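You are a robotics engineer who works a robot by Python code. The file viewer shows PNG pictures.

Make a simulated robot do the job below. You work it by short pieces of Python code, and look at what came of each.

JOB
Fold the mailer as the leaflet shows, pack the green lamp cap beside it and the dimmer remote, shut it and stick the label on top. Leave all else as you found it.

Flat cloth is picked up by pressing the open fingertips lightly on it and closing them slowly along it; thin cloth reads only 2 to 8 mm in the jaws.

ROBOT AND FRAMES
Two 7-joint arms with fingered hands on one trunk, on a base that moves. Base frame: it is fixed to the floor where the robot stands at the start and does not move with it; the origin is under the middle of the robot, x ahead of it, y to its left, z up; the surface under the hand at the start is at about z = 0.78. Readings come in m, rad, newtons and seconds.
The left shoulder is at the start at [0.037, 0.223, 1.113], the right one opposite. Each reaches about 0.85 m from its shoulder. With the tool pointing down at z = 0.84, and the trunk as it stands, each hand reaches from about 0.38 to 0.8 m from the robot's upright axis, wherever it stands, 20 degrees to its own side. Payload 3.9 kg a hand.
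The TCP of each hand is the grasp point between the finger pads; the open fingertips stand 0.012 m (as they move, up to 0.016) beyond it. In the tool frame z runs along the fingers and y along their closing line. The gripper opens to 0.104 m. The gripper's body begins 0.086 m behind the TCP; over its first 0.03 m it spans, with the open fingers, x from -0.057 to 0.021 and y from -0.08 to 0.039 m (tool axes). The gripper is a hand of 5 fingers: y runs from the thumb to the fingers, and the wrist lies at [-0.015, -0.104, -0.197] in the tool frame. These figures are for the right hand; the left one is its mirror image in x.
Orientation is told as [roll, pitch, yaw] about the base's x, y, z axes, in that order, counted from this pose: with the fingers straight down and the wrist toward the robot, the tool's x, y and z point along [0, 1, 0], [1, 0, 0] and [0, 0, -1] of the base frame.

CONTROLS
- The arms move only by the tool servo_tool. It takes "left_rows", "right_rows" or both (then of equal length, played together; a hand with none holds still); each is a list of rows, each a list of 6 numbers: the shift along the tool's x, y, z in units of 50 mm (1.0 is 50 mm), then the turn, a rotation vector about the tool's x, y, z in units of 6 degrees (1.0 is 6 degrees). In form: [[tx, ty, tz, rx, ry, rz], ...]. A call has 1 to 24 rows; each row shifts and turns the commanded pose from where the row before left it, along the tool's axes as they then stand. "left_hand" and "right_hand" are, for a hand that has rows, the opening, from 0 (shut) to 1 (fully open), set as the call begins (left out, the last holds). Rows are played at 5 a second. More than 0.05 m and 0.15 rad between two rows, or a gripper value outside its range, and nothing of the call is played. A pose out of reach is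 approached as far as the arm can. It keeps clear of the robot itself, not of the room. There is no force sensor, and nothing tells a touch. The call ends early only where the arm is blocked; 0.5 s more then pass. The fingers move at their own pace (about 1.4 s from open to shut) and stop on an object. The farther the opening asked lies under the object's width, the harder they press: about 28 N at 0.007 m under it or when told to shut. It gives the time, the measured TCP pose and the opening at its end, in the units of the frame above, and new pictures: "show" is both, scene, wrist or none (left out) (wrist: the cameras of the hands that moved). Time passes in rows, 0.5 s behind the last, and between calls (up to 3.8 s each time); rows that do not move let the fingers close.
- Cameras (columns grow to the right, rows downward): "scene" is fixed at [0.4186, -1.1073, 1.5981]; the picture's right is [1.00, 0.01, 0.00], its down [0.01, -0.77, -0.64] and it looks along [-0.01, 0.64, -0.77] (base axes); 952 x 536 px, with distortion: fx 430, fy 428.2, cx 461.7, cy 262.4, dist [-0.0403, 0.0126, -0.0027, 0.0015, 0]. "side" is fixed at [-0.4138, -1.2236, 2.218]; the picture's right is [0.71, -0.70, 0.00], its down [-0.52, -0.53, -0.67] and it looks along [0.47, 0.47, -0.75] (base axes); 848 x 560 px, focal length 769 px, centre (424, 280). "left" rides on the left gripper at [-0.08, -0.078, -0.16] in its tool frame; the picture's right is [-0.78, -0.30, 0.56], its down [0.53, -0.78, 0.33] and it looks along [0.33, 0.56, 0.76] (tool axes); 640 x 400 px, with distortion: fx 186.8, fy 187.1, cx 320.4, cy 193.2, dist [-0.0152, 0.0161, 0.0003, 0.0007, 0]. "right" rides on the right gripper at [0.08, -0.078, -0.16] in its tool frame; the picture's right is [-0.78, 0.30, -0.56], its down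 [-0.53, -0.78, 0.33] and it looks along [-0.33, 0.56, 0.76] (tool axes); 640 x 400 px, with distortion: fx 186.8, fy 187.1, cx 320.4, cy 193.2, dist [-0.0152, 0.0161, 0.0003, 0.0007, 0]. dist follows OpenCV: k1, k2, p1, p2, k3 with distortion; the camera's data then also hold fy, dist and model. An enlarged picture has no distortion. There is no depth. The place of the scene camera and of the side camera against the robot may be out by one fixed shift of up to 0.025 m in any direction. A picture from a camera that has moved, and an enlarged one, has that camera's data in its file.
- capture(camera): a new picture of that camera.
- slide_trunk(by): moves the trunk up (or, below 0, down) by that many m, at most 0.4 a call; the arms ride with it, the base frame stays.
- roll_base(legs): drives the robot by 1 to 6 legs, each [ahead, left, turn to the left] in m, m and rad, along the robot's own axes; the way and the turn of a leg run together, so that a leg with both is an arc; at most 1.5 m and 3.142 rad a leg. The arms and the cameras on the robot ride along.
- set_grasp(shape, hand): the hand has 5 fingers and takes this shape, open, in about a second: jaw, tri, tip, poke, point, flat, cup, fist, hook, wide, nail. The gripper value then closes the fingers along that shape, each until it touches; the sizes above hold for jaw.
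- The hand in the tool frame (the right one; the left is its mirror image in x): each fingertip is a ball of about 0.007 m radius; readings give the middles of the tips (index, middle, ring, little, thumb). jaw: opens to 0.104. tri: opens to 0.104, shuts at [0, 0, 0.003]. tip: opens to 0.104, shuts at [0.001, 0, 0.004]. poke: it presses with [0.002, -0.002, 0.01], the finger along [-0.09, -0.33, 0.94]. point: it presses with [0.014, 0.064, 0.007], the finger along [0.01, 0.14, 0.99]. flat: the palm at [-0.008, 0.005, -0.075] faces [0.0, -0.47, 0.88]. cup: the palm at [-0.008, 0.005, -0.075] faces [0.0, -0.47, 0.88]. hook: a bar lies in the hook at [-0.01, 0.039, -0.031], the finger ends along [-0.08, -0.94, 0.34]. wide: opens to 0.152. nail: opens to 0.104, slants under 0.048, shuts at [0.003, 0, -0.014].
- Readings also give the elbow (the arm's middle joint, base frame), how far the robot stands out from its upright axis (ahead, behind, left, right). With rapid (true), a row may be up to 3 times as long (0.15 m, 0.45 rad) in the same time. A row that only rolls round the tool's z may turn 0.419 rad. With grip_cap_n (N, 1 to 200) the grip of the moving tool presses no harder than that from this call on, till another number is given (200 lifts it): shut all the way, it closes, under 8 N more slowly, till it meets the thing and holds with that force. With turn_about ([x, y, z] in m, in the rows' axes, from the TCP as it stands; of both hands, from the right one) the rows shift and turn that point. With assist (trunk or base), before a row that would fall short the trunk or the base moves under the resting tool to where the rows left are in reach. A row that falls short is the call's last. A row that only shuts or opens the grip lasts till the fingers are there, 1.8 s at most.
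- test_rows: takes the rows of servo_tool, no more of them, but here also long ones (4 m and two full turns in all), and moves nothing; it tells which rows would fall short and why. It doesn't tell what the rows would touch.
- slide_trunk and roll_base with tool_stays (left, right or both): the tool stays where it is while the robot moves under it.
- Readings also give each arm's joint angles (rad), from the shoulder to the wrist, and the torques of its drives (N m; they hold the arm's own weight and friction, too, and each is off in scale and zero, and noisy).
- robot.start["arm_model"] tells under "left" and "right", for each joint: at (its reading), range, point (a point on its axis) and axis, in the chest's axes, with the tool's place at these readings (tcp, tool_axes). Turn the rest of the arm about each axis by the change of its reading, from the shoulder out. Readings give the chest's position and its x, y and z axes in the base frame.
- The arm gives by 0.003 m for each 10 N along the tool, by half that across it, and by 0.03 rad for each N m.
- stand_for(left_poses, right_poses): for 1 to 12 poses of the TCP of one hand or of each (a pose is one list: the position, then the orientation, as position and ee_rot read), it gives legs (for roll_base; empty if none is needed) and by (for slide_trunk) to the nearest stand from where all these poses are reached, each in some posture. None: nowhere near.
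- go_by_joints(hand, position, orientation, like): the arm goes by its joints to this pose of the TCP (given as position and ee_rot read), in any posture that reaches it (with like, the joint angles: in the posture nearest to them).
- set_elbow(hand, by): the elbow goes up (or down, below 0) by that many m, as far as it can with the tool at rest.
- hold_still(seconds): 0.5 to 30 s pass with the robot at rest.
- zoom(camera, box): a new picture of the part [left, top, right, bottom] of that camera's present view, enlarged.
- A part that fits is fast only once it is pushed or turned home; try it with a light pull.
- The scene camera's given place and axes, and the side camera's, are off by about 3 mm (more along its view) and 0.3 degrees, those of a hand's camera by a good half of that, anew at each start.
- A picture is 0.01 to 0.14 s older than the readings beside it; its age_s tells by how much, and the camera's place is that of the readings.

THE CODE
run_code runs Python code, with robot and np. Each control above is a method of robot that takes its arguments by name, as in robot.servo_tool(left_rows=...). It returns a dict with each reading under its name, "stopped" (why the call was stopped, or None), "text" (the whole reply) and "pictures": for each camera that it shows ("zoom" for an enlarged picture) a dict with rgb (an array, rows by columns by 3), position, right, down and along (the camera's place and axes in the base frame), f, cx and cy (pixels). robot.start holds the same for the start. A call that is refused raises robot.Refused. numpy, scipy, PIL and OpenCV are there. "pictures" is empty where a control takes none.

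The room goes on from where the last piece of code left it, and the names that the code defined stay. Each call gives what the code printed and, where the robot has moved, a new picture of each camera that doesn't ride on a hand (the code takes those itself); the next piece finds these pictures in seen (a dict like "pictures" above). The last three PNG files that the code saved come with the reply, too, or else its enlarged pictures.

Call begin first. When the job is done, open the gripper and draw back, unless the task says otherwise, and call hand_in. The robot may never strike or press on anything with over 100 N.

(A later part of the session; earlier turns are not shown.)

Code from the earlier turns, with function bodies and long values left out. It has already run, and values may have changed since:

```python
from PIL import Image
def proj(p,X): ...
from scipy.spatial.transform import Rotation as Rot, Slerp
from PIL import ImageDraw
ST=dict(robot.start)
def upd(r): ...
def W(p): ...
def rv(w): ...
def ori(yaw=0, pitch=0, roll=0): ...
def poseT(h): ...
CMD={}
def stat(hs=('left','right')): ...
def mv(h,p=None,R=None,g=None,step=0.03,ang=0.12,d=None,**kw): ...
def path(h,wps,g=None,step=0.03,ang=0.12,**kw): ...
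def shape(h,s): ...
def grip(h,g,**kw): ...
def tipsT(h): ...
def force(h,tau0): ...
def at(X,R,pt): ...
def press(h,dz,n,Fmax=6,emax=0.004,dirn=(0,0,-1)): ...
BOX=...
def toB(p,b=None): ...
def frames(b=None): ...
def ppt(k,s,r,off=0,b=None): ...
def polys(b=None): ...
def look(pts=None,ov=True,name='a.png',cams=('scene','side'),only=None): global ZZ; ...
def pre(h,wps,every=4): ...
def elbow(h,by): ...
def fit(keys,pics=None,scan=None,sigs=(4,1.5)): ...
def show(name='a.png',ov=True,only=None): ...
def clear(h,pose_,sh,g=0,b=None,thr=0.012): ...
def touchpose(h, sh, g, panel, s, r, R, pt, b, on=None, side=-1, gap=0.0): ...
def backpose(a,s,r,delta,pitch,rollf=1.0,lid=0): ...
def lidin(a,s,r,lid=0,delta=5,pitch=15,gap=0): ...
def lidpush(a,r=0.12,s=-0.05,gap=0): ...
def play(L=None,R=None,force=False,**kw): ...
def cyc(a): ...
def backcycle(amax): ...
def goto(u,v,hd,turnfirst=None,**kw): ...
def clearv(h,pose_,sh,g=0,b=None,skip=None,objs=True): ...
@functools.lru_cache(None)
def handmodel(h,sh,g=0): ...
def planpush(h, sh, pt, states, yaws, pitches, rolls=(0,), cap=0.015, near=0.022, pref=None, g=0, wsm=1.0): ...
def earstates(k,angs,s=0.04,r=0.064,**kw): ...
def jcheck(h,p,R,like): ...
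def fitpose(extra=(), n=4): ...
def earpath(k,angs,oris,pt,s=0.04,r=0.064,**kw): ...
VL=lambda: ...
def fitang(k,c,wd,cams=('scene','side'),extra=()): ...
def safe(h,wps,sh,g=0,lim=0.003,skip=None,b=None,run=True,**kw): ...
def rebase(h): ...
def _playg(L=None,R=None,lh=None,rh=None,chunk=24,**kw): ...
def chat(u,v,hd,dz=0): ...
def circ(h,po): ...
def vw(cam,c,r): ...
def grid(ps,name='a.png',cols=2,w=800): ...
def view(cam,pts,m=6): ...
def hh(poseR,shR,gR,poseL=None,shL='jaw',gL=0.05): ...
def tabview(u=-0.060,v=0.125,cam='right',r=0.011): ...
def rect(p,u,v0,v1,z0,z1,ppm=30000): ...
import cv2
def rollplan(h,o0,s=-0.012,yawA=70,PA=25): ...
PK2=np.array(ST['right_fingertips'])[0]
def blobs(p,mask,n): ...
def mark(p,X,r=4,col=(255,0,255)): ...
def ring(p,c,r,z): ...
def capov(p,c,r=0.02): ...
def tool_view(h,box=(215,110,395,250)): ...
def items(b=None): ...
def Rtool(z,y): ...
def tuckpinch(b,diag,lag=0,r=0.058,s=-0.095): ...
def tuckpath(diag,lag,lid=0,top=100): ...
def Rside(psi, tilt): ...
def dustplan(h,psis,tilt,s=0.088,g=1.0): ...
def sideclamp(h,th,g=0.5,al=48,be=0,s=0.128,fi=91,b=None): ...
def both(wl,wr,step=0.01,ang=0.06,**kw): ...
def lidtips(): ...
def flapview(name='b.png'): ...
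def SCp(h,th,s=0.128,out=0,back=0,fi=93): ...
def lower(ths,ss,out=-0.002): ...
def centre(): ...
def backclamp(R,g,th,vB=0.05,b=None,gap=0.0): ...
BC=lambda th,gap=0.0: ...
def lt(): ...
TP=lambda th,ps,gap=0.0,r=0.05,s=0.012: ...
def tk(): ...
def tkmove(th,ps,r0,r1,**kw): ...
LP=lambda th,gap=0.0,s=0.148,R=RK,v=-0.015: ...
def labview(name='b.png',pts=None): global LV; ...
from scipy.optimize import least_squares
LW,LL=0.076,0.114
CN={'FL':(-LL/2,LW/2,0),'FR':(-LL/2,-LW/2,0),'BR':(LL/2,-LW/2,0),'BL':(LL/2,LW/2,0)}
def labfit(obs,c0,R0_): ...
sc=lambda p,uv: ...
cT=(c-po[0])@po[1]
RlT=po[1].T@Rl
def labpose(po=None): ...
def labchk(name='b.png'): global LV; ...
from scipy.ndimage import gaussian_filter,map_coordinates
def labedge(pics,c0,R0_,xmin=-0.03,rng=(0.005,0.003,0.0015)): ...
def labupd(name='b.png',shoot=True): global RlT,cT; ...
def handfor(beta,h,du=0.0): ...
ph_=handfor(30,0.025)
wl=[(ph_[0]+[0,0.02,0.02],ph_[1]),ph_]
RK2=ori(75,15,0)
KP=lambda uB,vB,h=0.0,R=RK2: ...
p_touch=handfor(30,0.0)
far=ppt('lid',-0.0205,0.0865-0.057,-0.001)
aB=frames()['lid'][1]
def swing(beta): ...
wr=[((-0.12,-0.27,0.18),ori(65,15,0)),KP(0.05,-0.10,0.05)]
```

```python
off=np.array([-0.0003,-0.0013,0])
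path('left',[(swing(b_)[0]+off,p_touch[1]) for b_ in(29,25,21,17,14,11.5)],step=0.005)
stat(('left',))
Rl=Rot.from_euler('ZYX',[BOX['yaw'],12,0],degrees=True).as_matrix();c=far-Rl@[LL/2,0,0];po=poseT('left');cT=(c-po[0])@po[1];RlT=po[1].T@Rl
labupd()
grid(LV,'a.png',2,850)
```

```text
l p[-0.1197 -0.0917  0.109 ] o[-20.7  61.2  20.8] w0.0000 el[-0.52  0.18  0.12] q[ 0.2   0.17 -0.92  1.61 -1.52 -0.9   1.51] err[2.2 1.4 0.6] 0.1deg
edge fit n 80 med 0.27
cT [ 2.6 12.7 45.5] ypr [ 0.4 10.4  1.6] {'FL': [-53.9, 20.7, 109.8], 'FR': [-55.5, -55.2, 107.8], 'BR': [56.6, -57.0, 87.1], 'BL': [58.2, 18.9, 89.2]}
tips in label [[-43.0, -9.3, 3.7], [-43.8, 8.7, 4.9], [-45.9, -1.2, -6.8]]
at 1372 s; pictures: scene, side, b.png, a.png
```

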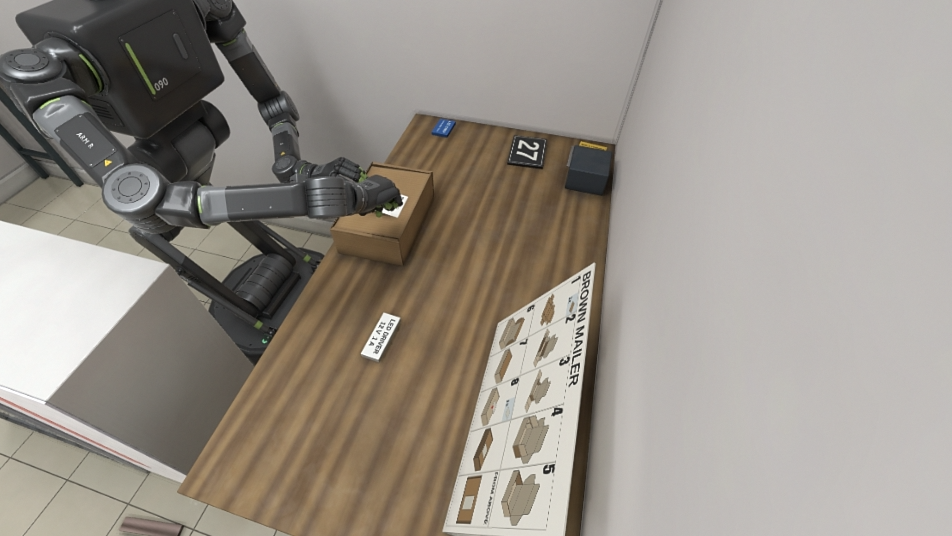

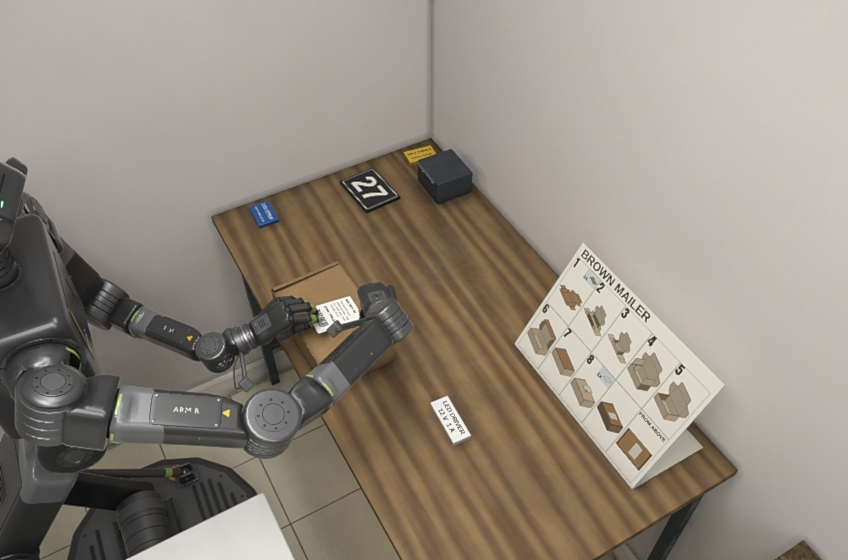

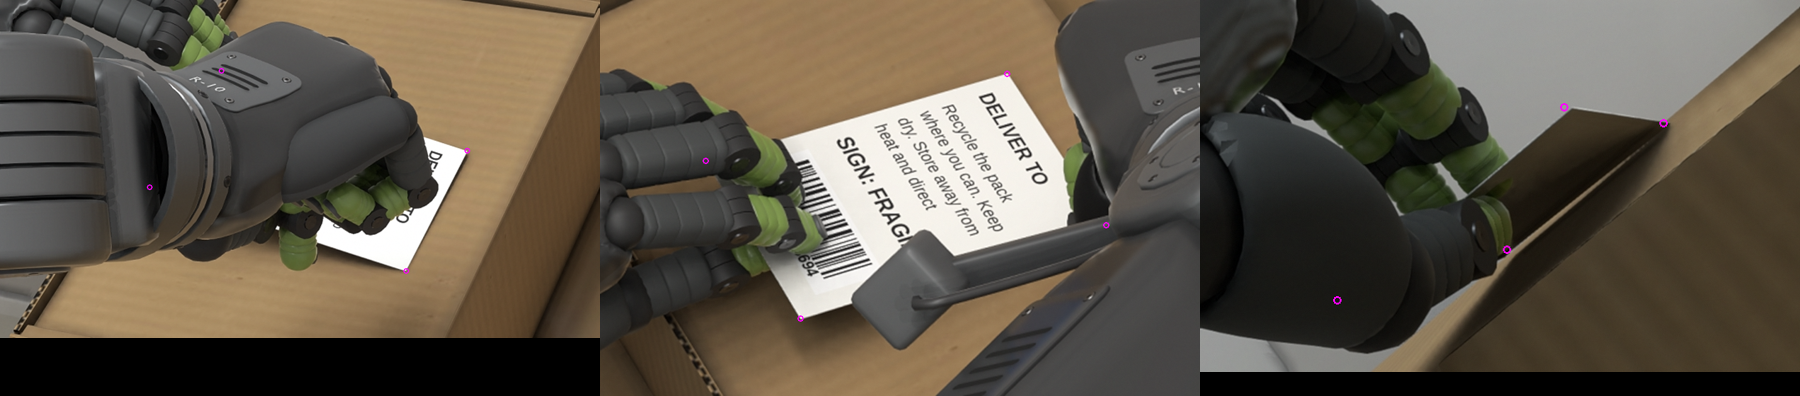

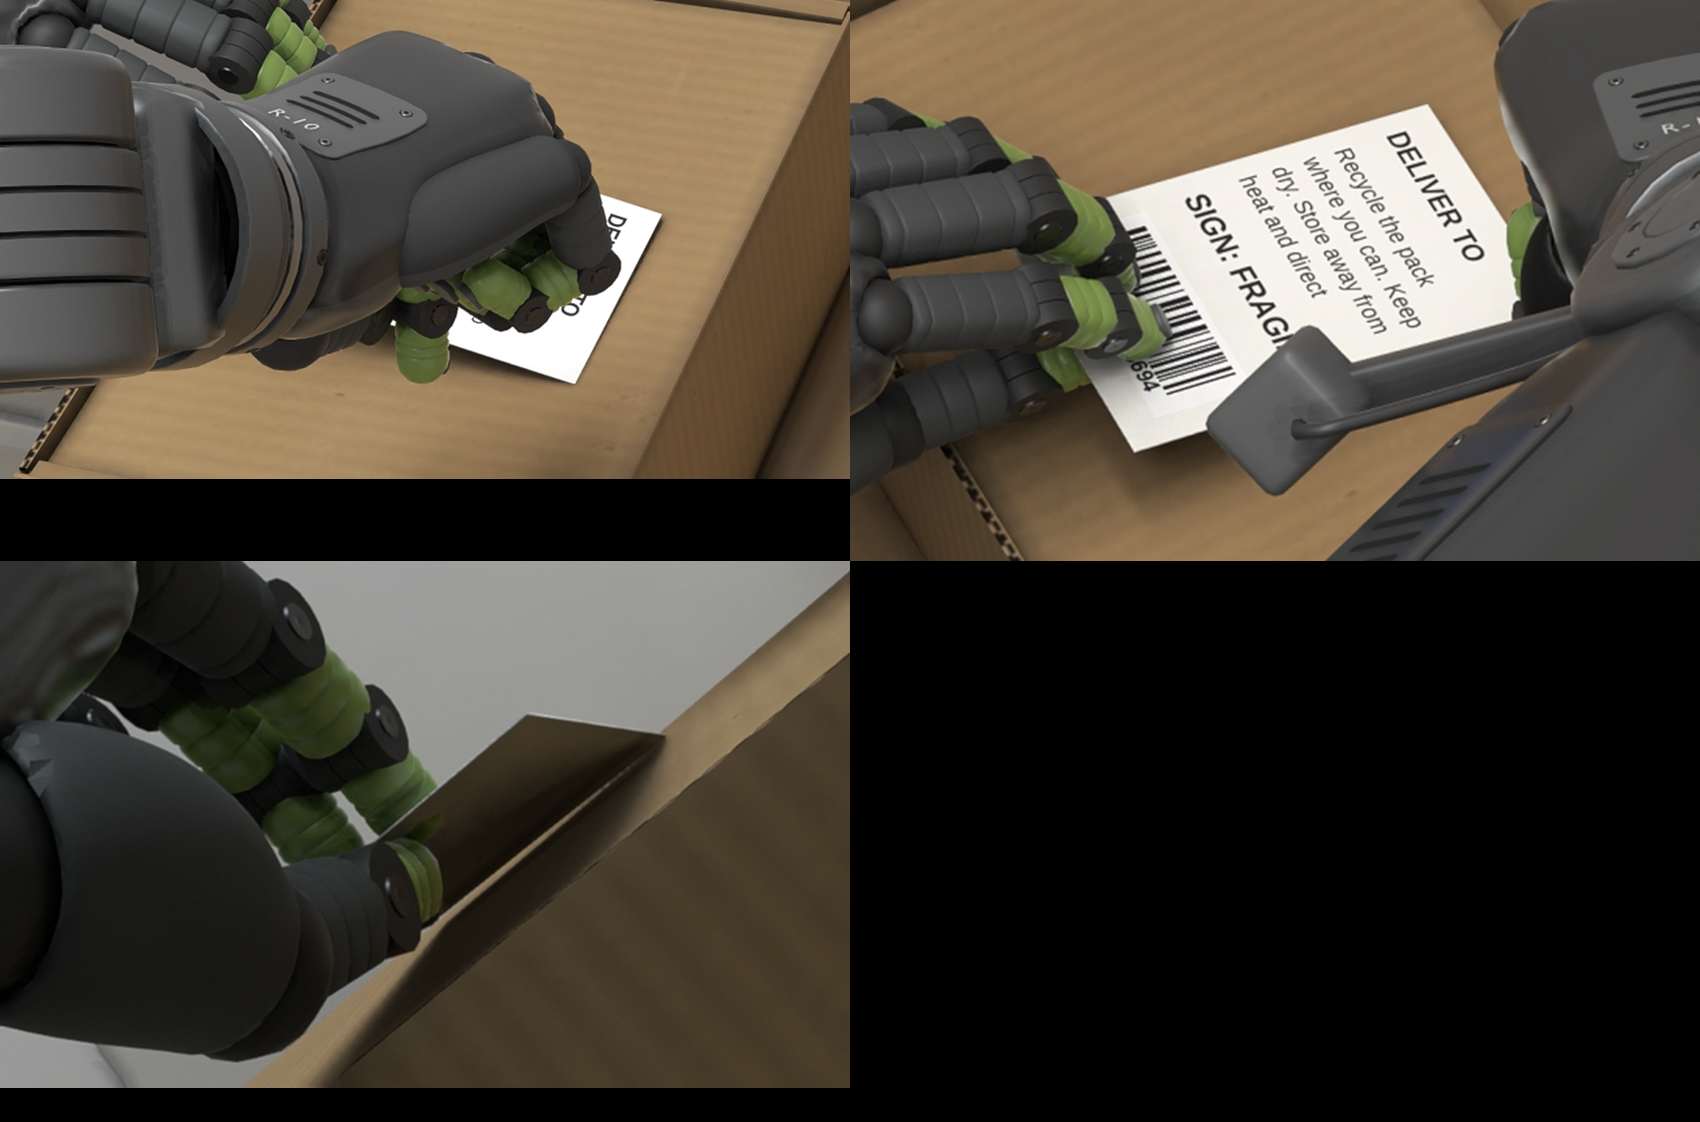

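```python
LB=labpose()
def labfix(name='b.png'):
    global LB,LV
    X=np.array([LB[0]+LB[1]@v for v in CN.values()]);LV=[view(k,X,12) for k in('scene','side')]+[view('left',X,20)]
    LB=labedge(LV,*LB);X=np.array([LB[0]+LB[1]@v for v in CN.values()]);grid([mark(p,X) for p in LV],name,3,600)
    print('ypr',Rot.from_matrix(LB[1]).as_euler('ZYX',degrees=True).round(1),{k:(toB(x)*1000).round(1).tolist() for k,x in zip(CN,X)},'tips',((tipsT('left')[[0,4]]-LB[0])@LB[1]*1000).round(1).tolist())
mv('left',d=(0,0,0.001),g=0.08)
grip('left',0.08)
labfix('a.png')
mv('left',d=(-0.005,0,0),step=0.0025)
labfix();stat(('left',))
```

```text
edge fit n 71 med 0.26
ypr [ 0.1  9.2 -0.8] {'FL': [-55.1, 21.3, 105.8], 'FR': [-56.5, -54.7, 106.9], 'BR': [56.0, -57.1, 88.7], 'BL': [57.4, 18.9, 87.6]} tips [[-41.8, -9.8, 9.7], [-48.2, -1.1, -8.4]]
edge fit n 78 med 0.3
ypr [-0.1  8.7 -0. ] {'FL': [-55.5, 21.8, 104.8], 'FR': [-57.3, -54.2, 104.8], 'BR': [55.4, -56.9, 87.5], 'BL': [57.2, 19.1, 87.4]} tips [[-45.8, -10.4, 11.1], [-53.7, -1.6, -10.1]]
l p[-0.1264 -0.0916  0.1085] o[-20.7  61.1  20.8] w0.0087 el[-0.53  0.18  0.12] q[ 0.18  0.18 -0.92  1.63 -1.52 -0.91  1.5 ] err[ 0.5  1.5 -0.9] 0.1deg
at 1374 s; pictures: scene, side, a.png, b.png
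```

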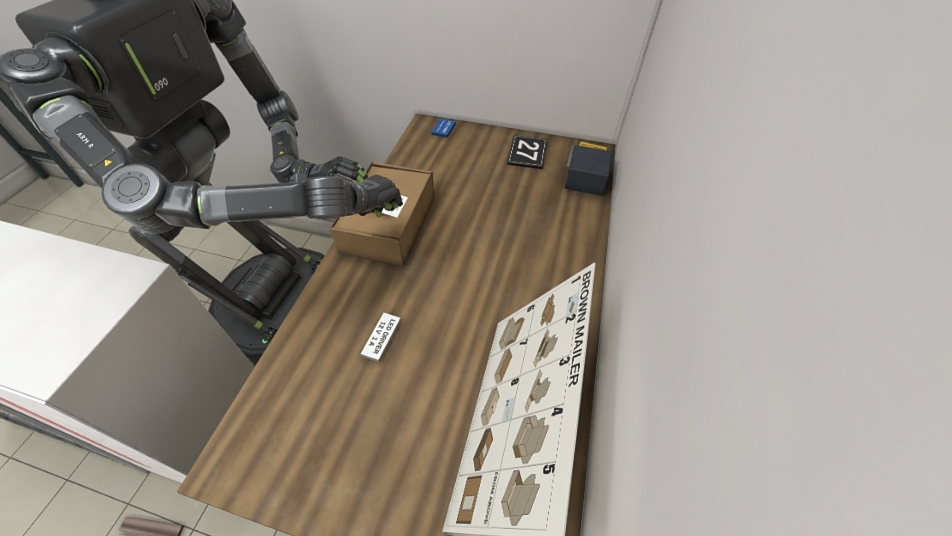

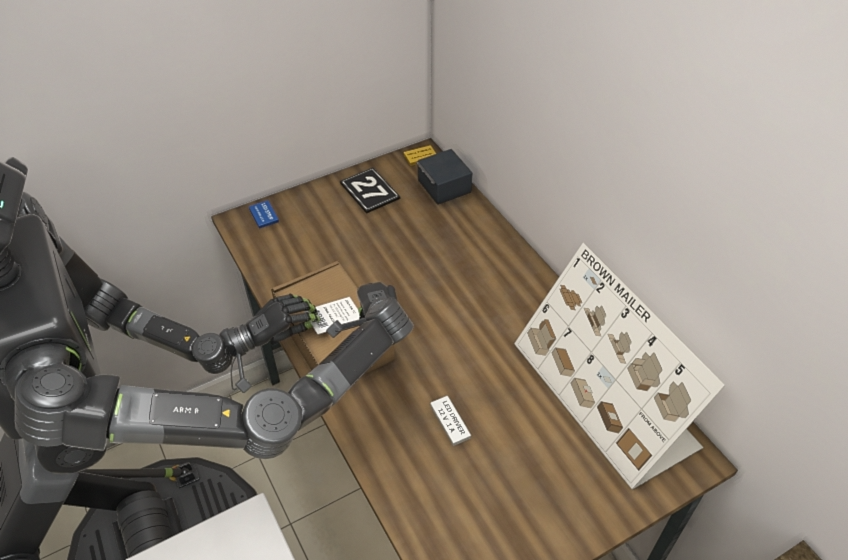

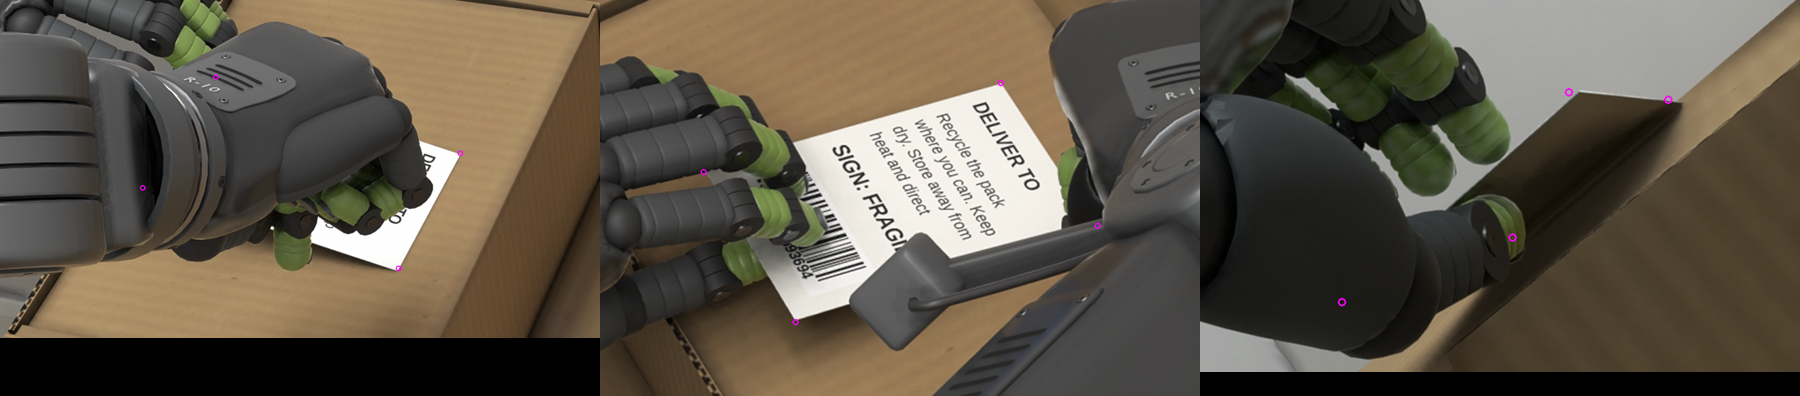

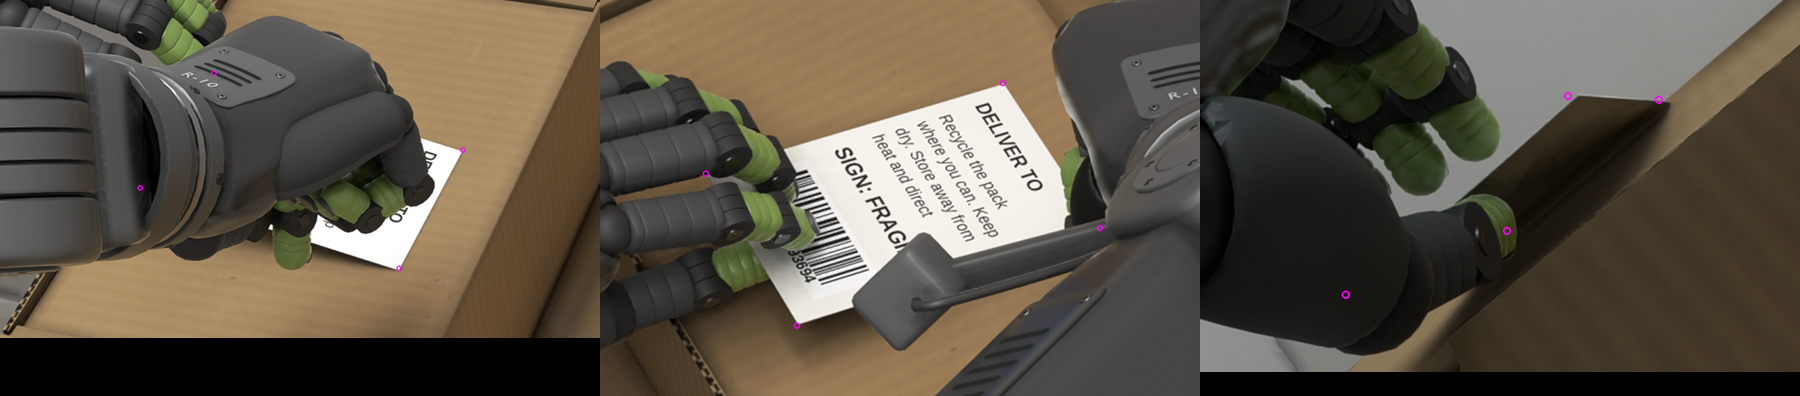

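```python
mv('left',d=(-0.016,0,0),step=0.002)
mv('left',d=(-0.02,0.0,0.03),step=0.01)
LB=(ppt('lid',-0.0185,0.0865,-0.0013),Rot.from_euler('ZYX',[0,-3,0],degrees=True).as_matrix())
labfix();stat(('left',));grid(LV,'a.png',2,850)
```

```text
edge fit n 83 med 0.48
ypr [ 0.3 -2.4  1.1] {'FL': [-53.6, 19.5, 82.7], 'FR': [-54.9, -56.5, 81.3], 'BR': [59.0, -58.5, 86.0], 'BL': [60.3, 17.5, 87.5]} tips [[-79.3, -7.6, 63.7], [-91.0, 1.0, 44.3]]
l p[-0.1618 -0.0923  0.139 ] o[-20.8  61.1  20.8] w0.0088 el[-0.55  0.19  0.12] q[ 0.12  0.2  -0.94  1.81 -1.48 -0.94  1.35] err[ 1.1  0.8 -0.4] 0.2deg
at 1377 s; pictures: scene, side, b.png, a.png
```

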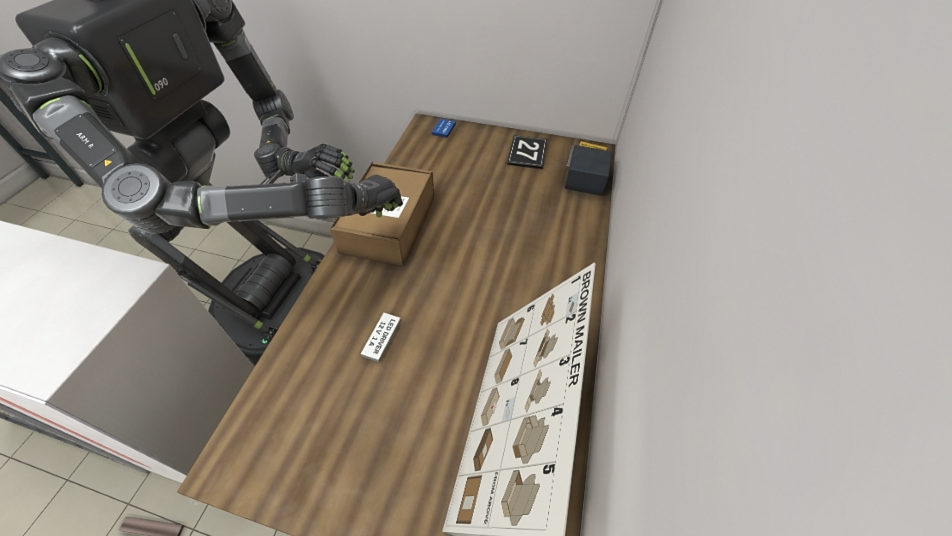

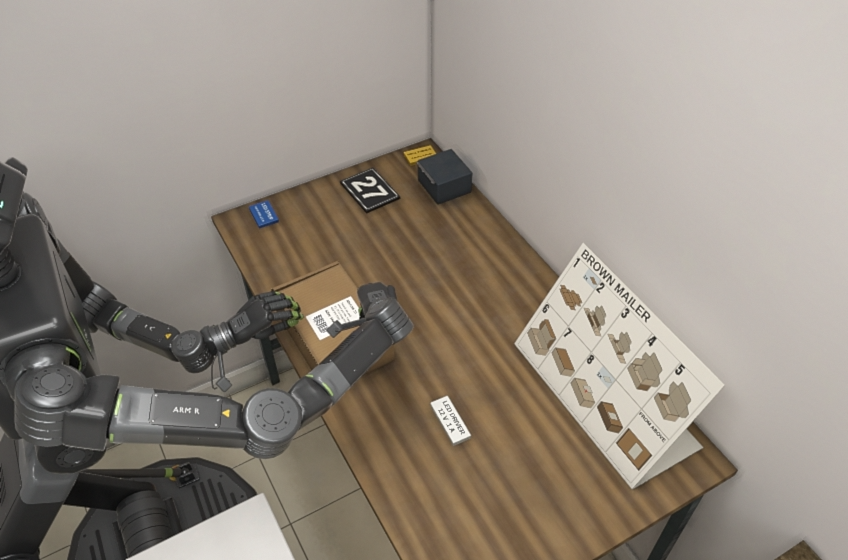

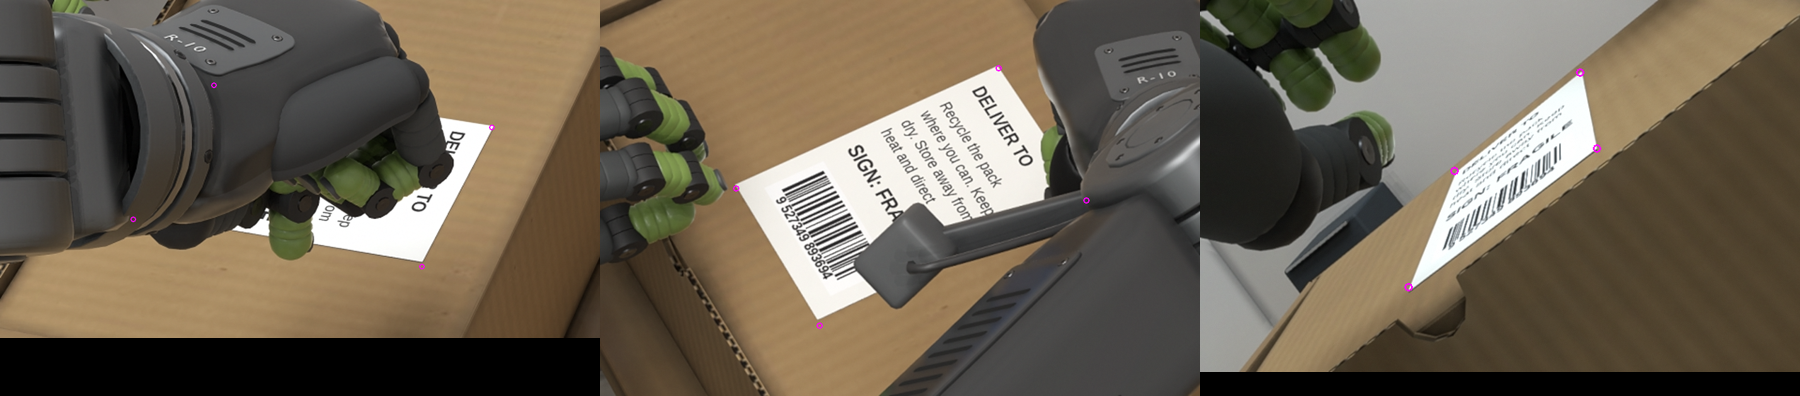

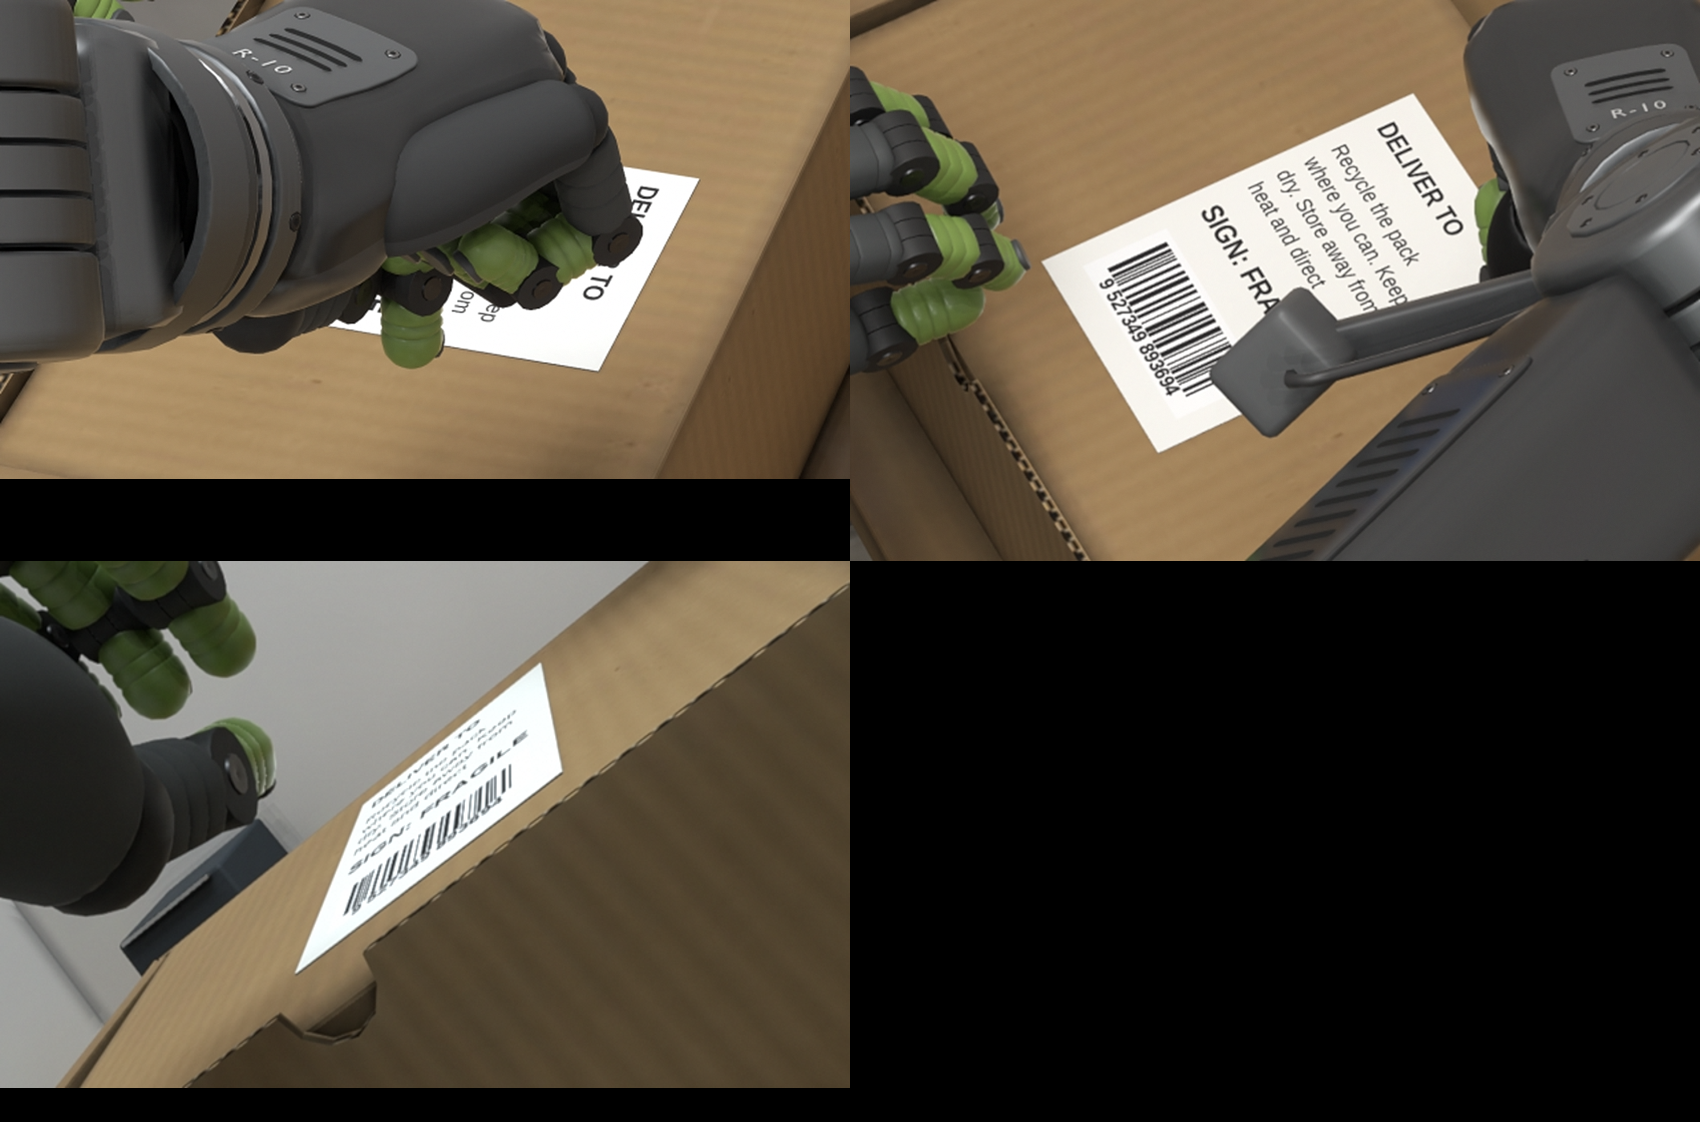

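```python
safe('left',[((-0.16,0.0,0.2),ori(-15,55,10)),((-0.12,0.17,0.22),ori(-10,45,0))],'jaw',0.08,chunk=4,grip_cap_n=200)
path('right',[KP(0.003,-0.019,0.03),KP(0.003,-0.019,0.012)],chunk=4)
rebase('right');path('right',[KP(0.003,-0.019,0.004)])
tauR=np.array(ST['right_joint torques'])
press('right',0.002,9,Fmax=10,emax=0.008)
hC=CMD['right'][0][2]-KP(0.003,-0.019)[0][2];print('depth',hC)
upd(robot.hold_still(seconds=1.5))
path('right',[KP(0.003,-0.019,0.012)],step=0.008)
grid([view('right',np.array([LB[0]+LB[1]@v for v in CN.values()]),20),vw('side',(0,0,0.08),0.13)],'a.png',2,800)
```

```text
rebase right [1.  1.7 0.3] [-0.49  0.13 -0.14]
[-73.2 -95.8  95.7] [0.5 1.3 0.1] [-0.9 -1.3  0.2] [ 93.2 139.1 146.6 152.5 131.6] [0. 0. 0. 0. 0.]
[-73.2 -95.8  93.7] [0.7 1.6 1.5] [ 0.1 -0.3 -0.3] [ 92.6 138.5 145.9 151.9 131. ] [0. 0. 0. 0. 0.]
[-73.2 -95.8  91.7] [0.8 1.4 3.5] [-0.9 -0.2 -3.3] [ 92.9 138.5 145.9 151.9 131. ] [0.6 0.  0.  0.  0. ]
[-73.2 -95.8  89.7] [0.6 1.6 5.9] [-1.8 -0.8 -5.2] [ 93.2 138.8 146.3 152.2 129.7] [5. 0. 0. 0. 2.]
[-73.2 -95.8  87.7] [0.3 1.1 7.9] [-0.9  0.8 -8.8] [ 92.1 138.8 146.3 152.2 129.7] [6.2 0.  0.  0.  2. ]
[-73.2 -95.8  85.7] [ 1.4 -0.1  7. ] [-0.   1.8 -8.6] [ 90.7 135.8 143.2 149.1 130.1] [32.2  0.   0.   0.  12.1]
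[-73.2 -95.8  83.7] [1.9 4.3 8.8] [-5.7 -5.1 -9.4] [ 88.8 135.5 143.  148.9 129.9] [28.6  0.   0.   0.  12.1]
depth -0.010010068587198356
at 1398 s; pictures: scene, side, a.png
```

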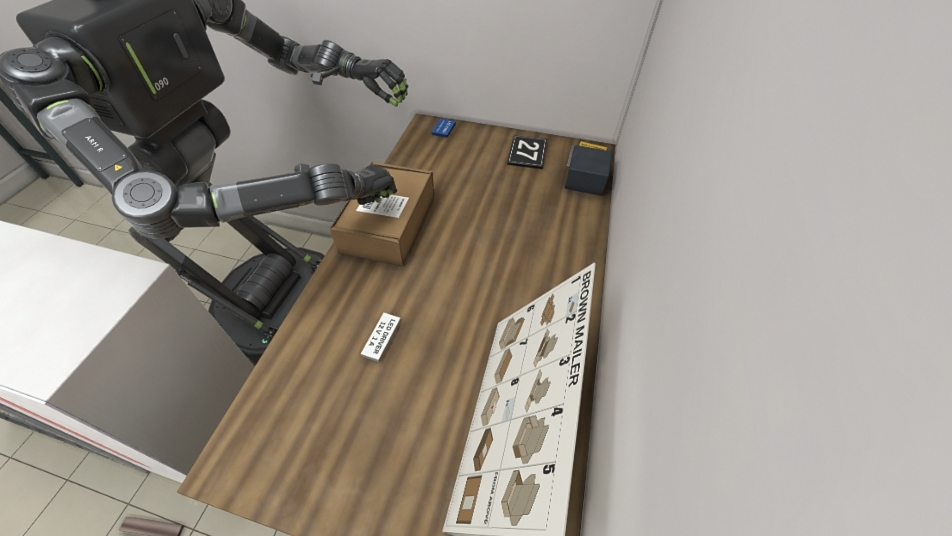

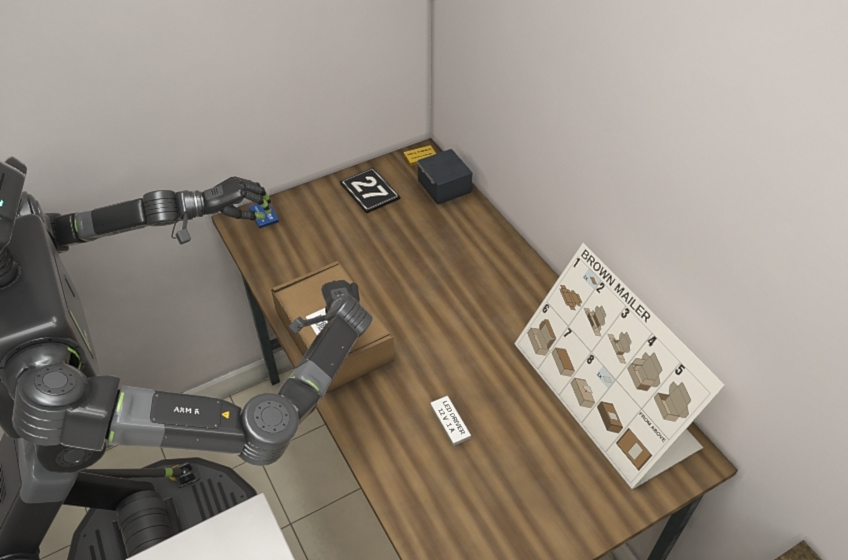

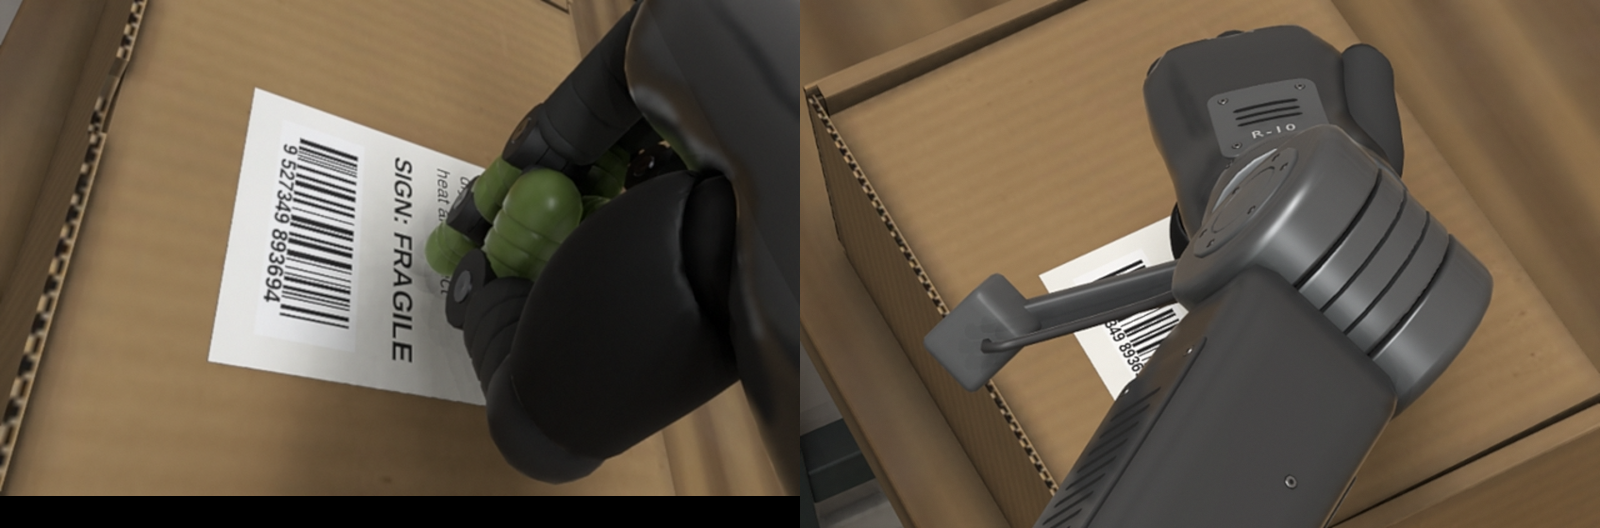

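```python
po=poseT('right');print(((tipsT('right')-po[0])@po[1]*1000).round(1))
path('right',[KP(0.003,-0.019,0.04),((-0.16,-0.30,0.17),ori(60,15,0))],chunk=5)
def toplid(name='a.png'):
    o,a,d,n=frames()['lid'];ims=[]
    vs=np.arange(0.145,-0.145,-1/3000);ss=np.arange(-0.01,0.19,1/3000);V,S_=np.meshgrid(vs,ss)
    X=o+V.ravel()[:,None]*a+S_.ravel()[:,None]*d-0.0012*n
    for c in('scene','side'):
        p=view(c,np.vstack([polys()[k] for k in('lid','oL','oR','F')]),8);uv=proj(p,W(X)).reshape(*V.shape,2).astype(np.float32)
        im=Image.fromarray(cv2.remap(p['rgb'].astype(np.uint8),uv[...,0],uv[...,1],cv2.INTER_CUBIC));dr=ImageDraw.Draw(im,'RGBA')
        dr.rectangle([(0.145-0.0175)*3000,(0.0295+0.01)*3000,(0.145+0.0585)*3000,(0.1435+0.01)*3000],outline=(255,0,255,200));ims.append(np.array(im))
    Image.fromarray(np.hstack(ims)).save(name)
toplid()
```

```text
[[  3.6  -4.3   2.5]
 [ -8.8  -4.1 -46.6]
 [-25.4  -7.2 -55.2]
 [-36.7  -8.9 -61.8]
 [  5.8  -4.4 -40.5]]
at 1401 s; pictures: scene, side, a.png
```

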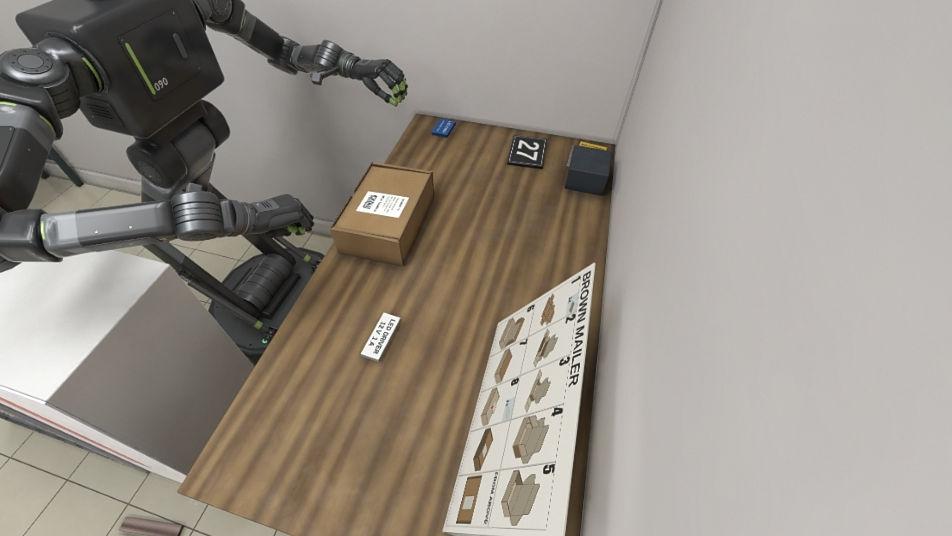

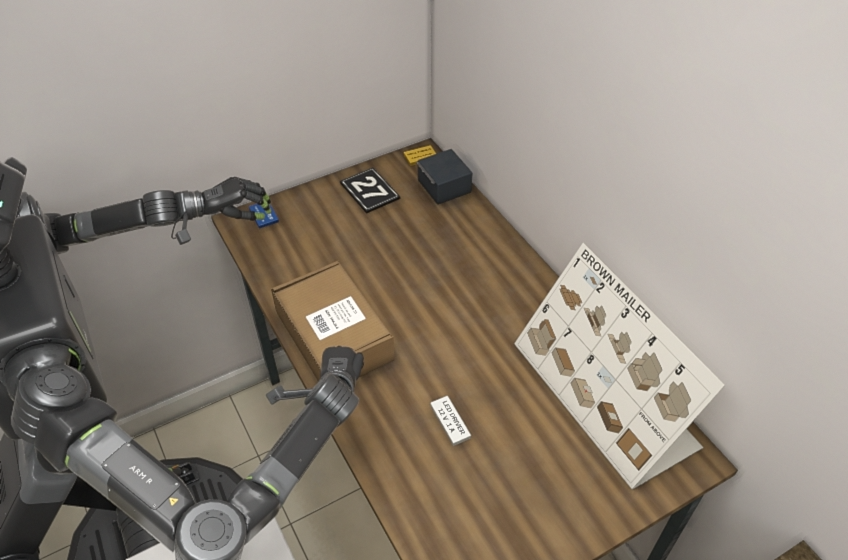

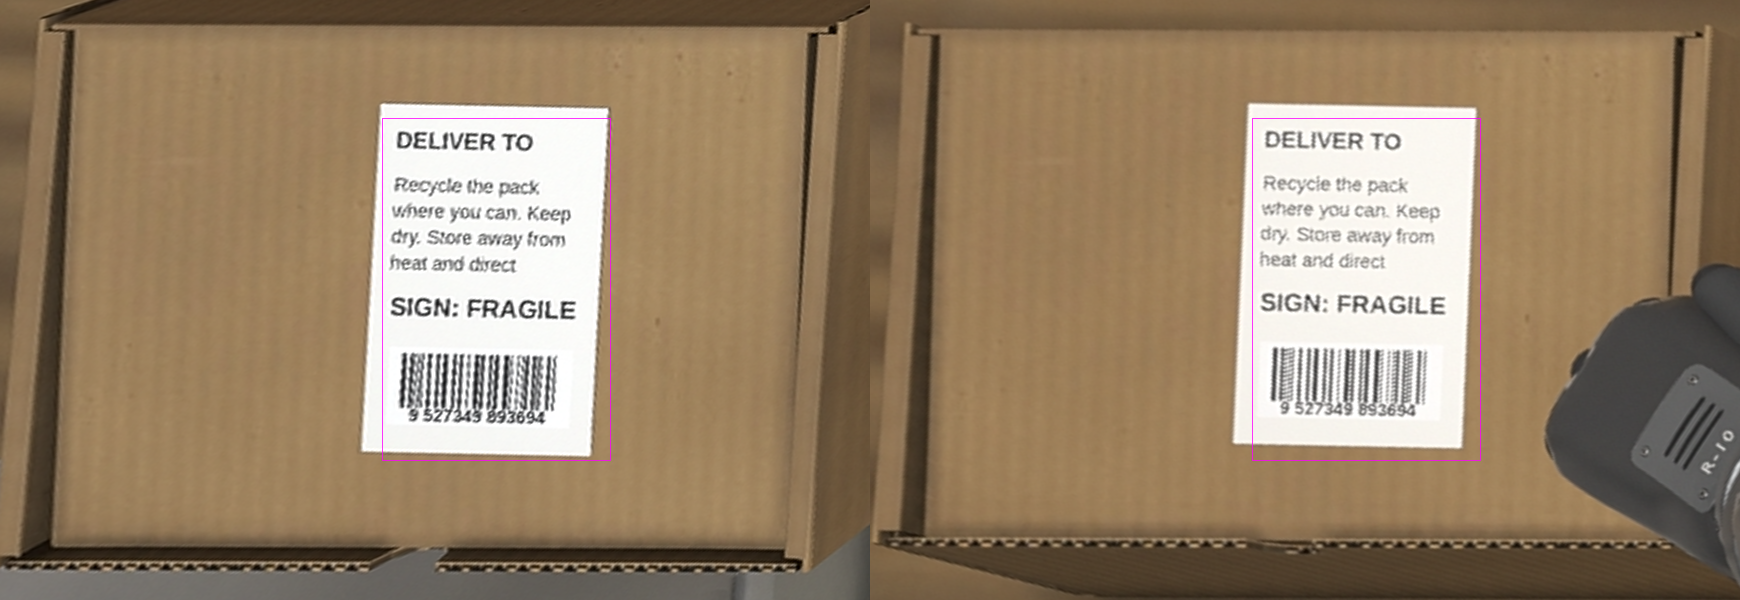

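```python
goto(-0.53,-0.07,-3)
shape('right','jaw');grip('right',0.42,grip_cap_n=200)
RJ=ori(90+BOX['yaw'],0,0)
def JP(uB,vB,h): return (ppt('lid',vB,0.0865-uB,-0.001)+[0,0,0.0105+h],RJ)
pre('right',[JP(-0.04,-0.0175,0.04),JP(0.04,-0.0175,0.0)],every=3)
safe('right',[JP(-0.04,-0.0175,0.05),JP(-0.04,-0.0175,0.015)],'jaw',0.42,chunk=4)
rebase('right');path('right',[JP(-0.04,-0.0175,0.004)])
tauR=np.array(ST['right_joint torques'])
press('right',0.002,9,Fmax=11,emax=0.008)
hC=CMD['right'][0][2]-JP(-0.04,-0.0175,0)[0][2];print('depth',hC,np.round([toB(t) for t in tipsT('right')],3))
upd(robot.hold_still(seconds=1.0))
path('right',[JP(-0.04,-0.0175,0.01)],step=0.008)
```

```text
None robot at [-0.5293 -0.0719] -2.9
0 [ 1.12  1.04 -1.31  1.76  1.88 -0.73 -0.75] e0.000 el [-0.38 -0.57  0.37] wr [-0.13 -0.41  0.33]
3 [ 1.2   0.85 -1.4   1.77  1.74 -0.82 -0.66] e0.000 el [-0.32 -0.53  0.36] wr [-0.11 -0.32  0.33]
6 [ 1.26  0.61 -1.47  1.7   1.67 -0.93 -0.63] e0.000 el [-0.27 -0.48  0.35] wr [-0.1  -0.23  0.33]
9 [ 1.24  0.41 -1.47  1.39  1.74 -1.   -0.84] e0.000 el [-0.24 -0.42  0.34] wr [-0.05 -0.19  0.31]
10 [ 1.23  0.35 -1.45  1.22  1.78 -1.02 -0.94] e0.000 el [-0.24 -0.4   0.34] wr [-0.02 -0.19  0.3 ]
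rebase right [-0.4  1.5  1.6] [ 0.06  0.06 -0.05]
[-116.   -89.6   94.6] [-0.2 -0.1  1.5] [ 0.3 -0.3 -3.8] [ 91.2  91.2  95.4 108.3  92.9] [0. 0. 0. 0. 0.]
[-116.   -89.6   92.6] [-1.   0.6  3. ] [ 0.5 -0.  -7.4] [ 90.7  90.7  94.9 107.9  92.4] [0. 0. 0. 0. 0.]
[-116.   -89.6   90.6] [-0.8  0.8  4.8] [  2.1   0.8 -11.7] [ 91.   90.7  94.9 107.9  92.2] [0.9 1.  0.  0.  0. ]
depth -0.0020000000000000018 [[-0.048  0.011  0.089]
 [-0.03   0.011  0.089]
 [-0.014  0.013  0.093]
 [ 0.001  0.014  0.106]
 [-0.041 -0.047  0.091]]
at 1416 s; pictures: scene, side
```

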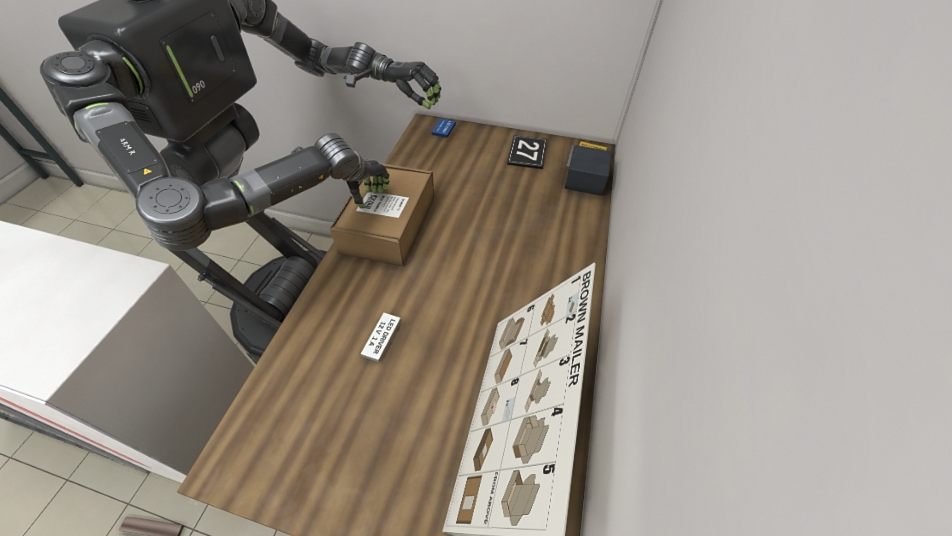

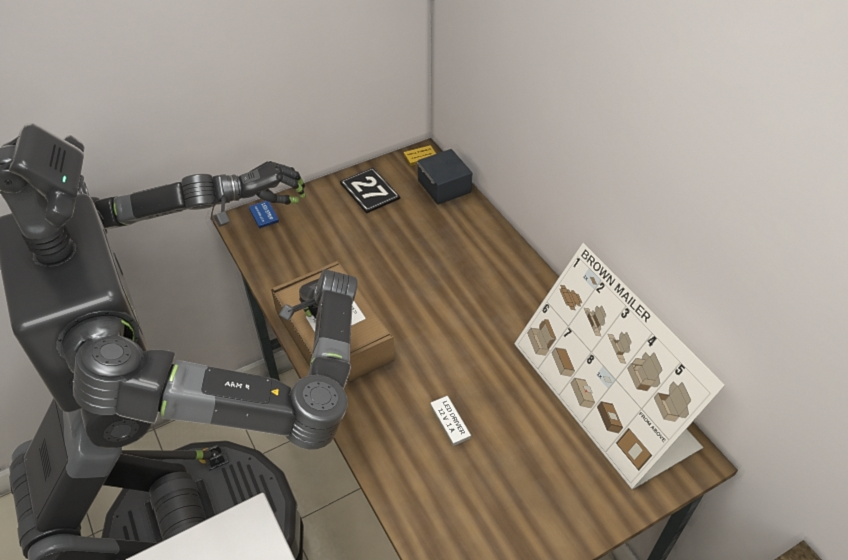

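```python
RJ=ori(90+BOX['yaw'],1.2,0)
def dab(uB,vB=-0.0175):
    path('right',[JP(uB,vB,0.011)],step=0.02)
    t0=np.array(ST['right_joint torques'])
    path('right',[JP(uB,vB,0.004),JP(uB,vB,-0.002)]+[JP(uB,vB,-0.002)]*3,step=0.003)
    F=force('right',t0);print(uB,F.round(1),((poseT('right')[0]-CMD['right'][0])*1000).round(1),(tipsT('right')[[0,1,4],2]*1000).round(1))
    path('right',[JP(uB,vB,0.011)],step=0.007)
for uB in(-0.042,-0.013,0.016,0.045): dab(uB)
grip('right',0.12)
for uB in(0.045,0.016,-0.013,-0.042): dab(uB)
path('right',[JP(-0.042,-0.0175,0.05),((-0.14,-0.31,0.19),ori(75,5,0))],chunk=5)
toplid()
```

```text
-0.042 [ -0.2  -0.  -10.1] [0.5 0.  5.3] [92.1 92.4 92.8]
-0.013 [-0.6 -0.4 -8. ] [-0.1 -1.5  5.1] [93.9 94.1 94.5]
0.016 [-0.8  0.3 -6.9] [1.1 1.1 2.8] [93.8 94.2 95.1]
0.045 [-0.4  0.8 -5.1] [ 1.4 -1.1  2.9] [95.9 96.3 96.7]
0.045 [ 0.1  0.9 -6.7] [ 0.7 -1.3  3.3] [95.7 96.3 96.5]
0.016 [-1.1 -0.5 -5.5] [ 0.4 -1.5  3.7] [94.1 94.3 94.9]
-0.013 [-0.2  0.3 -7.5] [-0.1 -1.1  5.1] [93.4 94.1 94.2]
-0.042 [-0.   1.3 -9.8] [ 0.7 -0.   5.2] [91.5 92.2 92.3]
at 1447 s; pictures: scene, side, a.png
```

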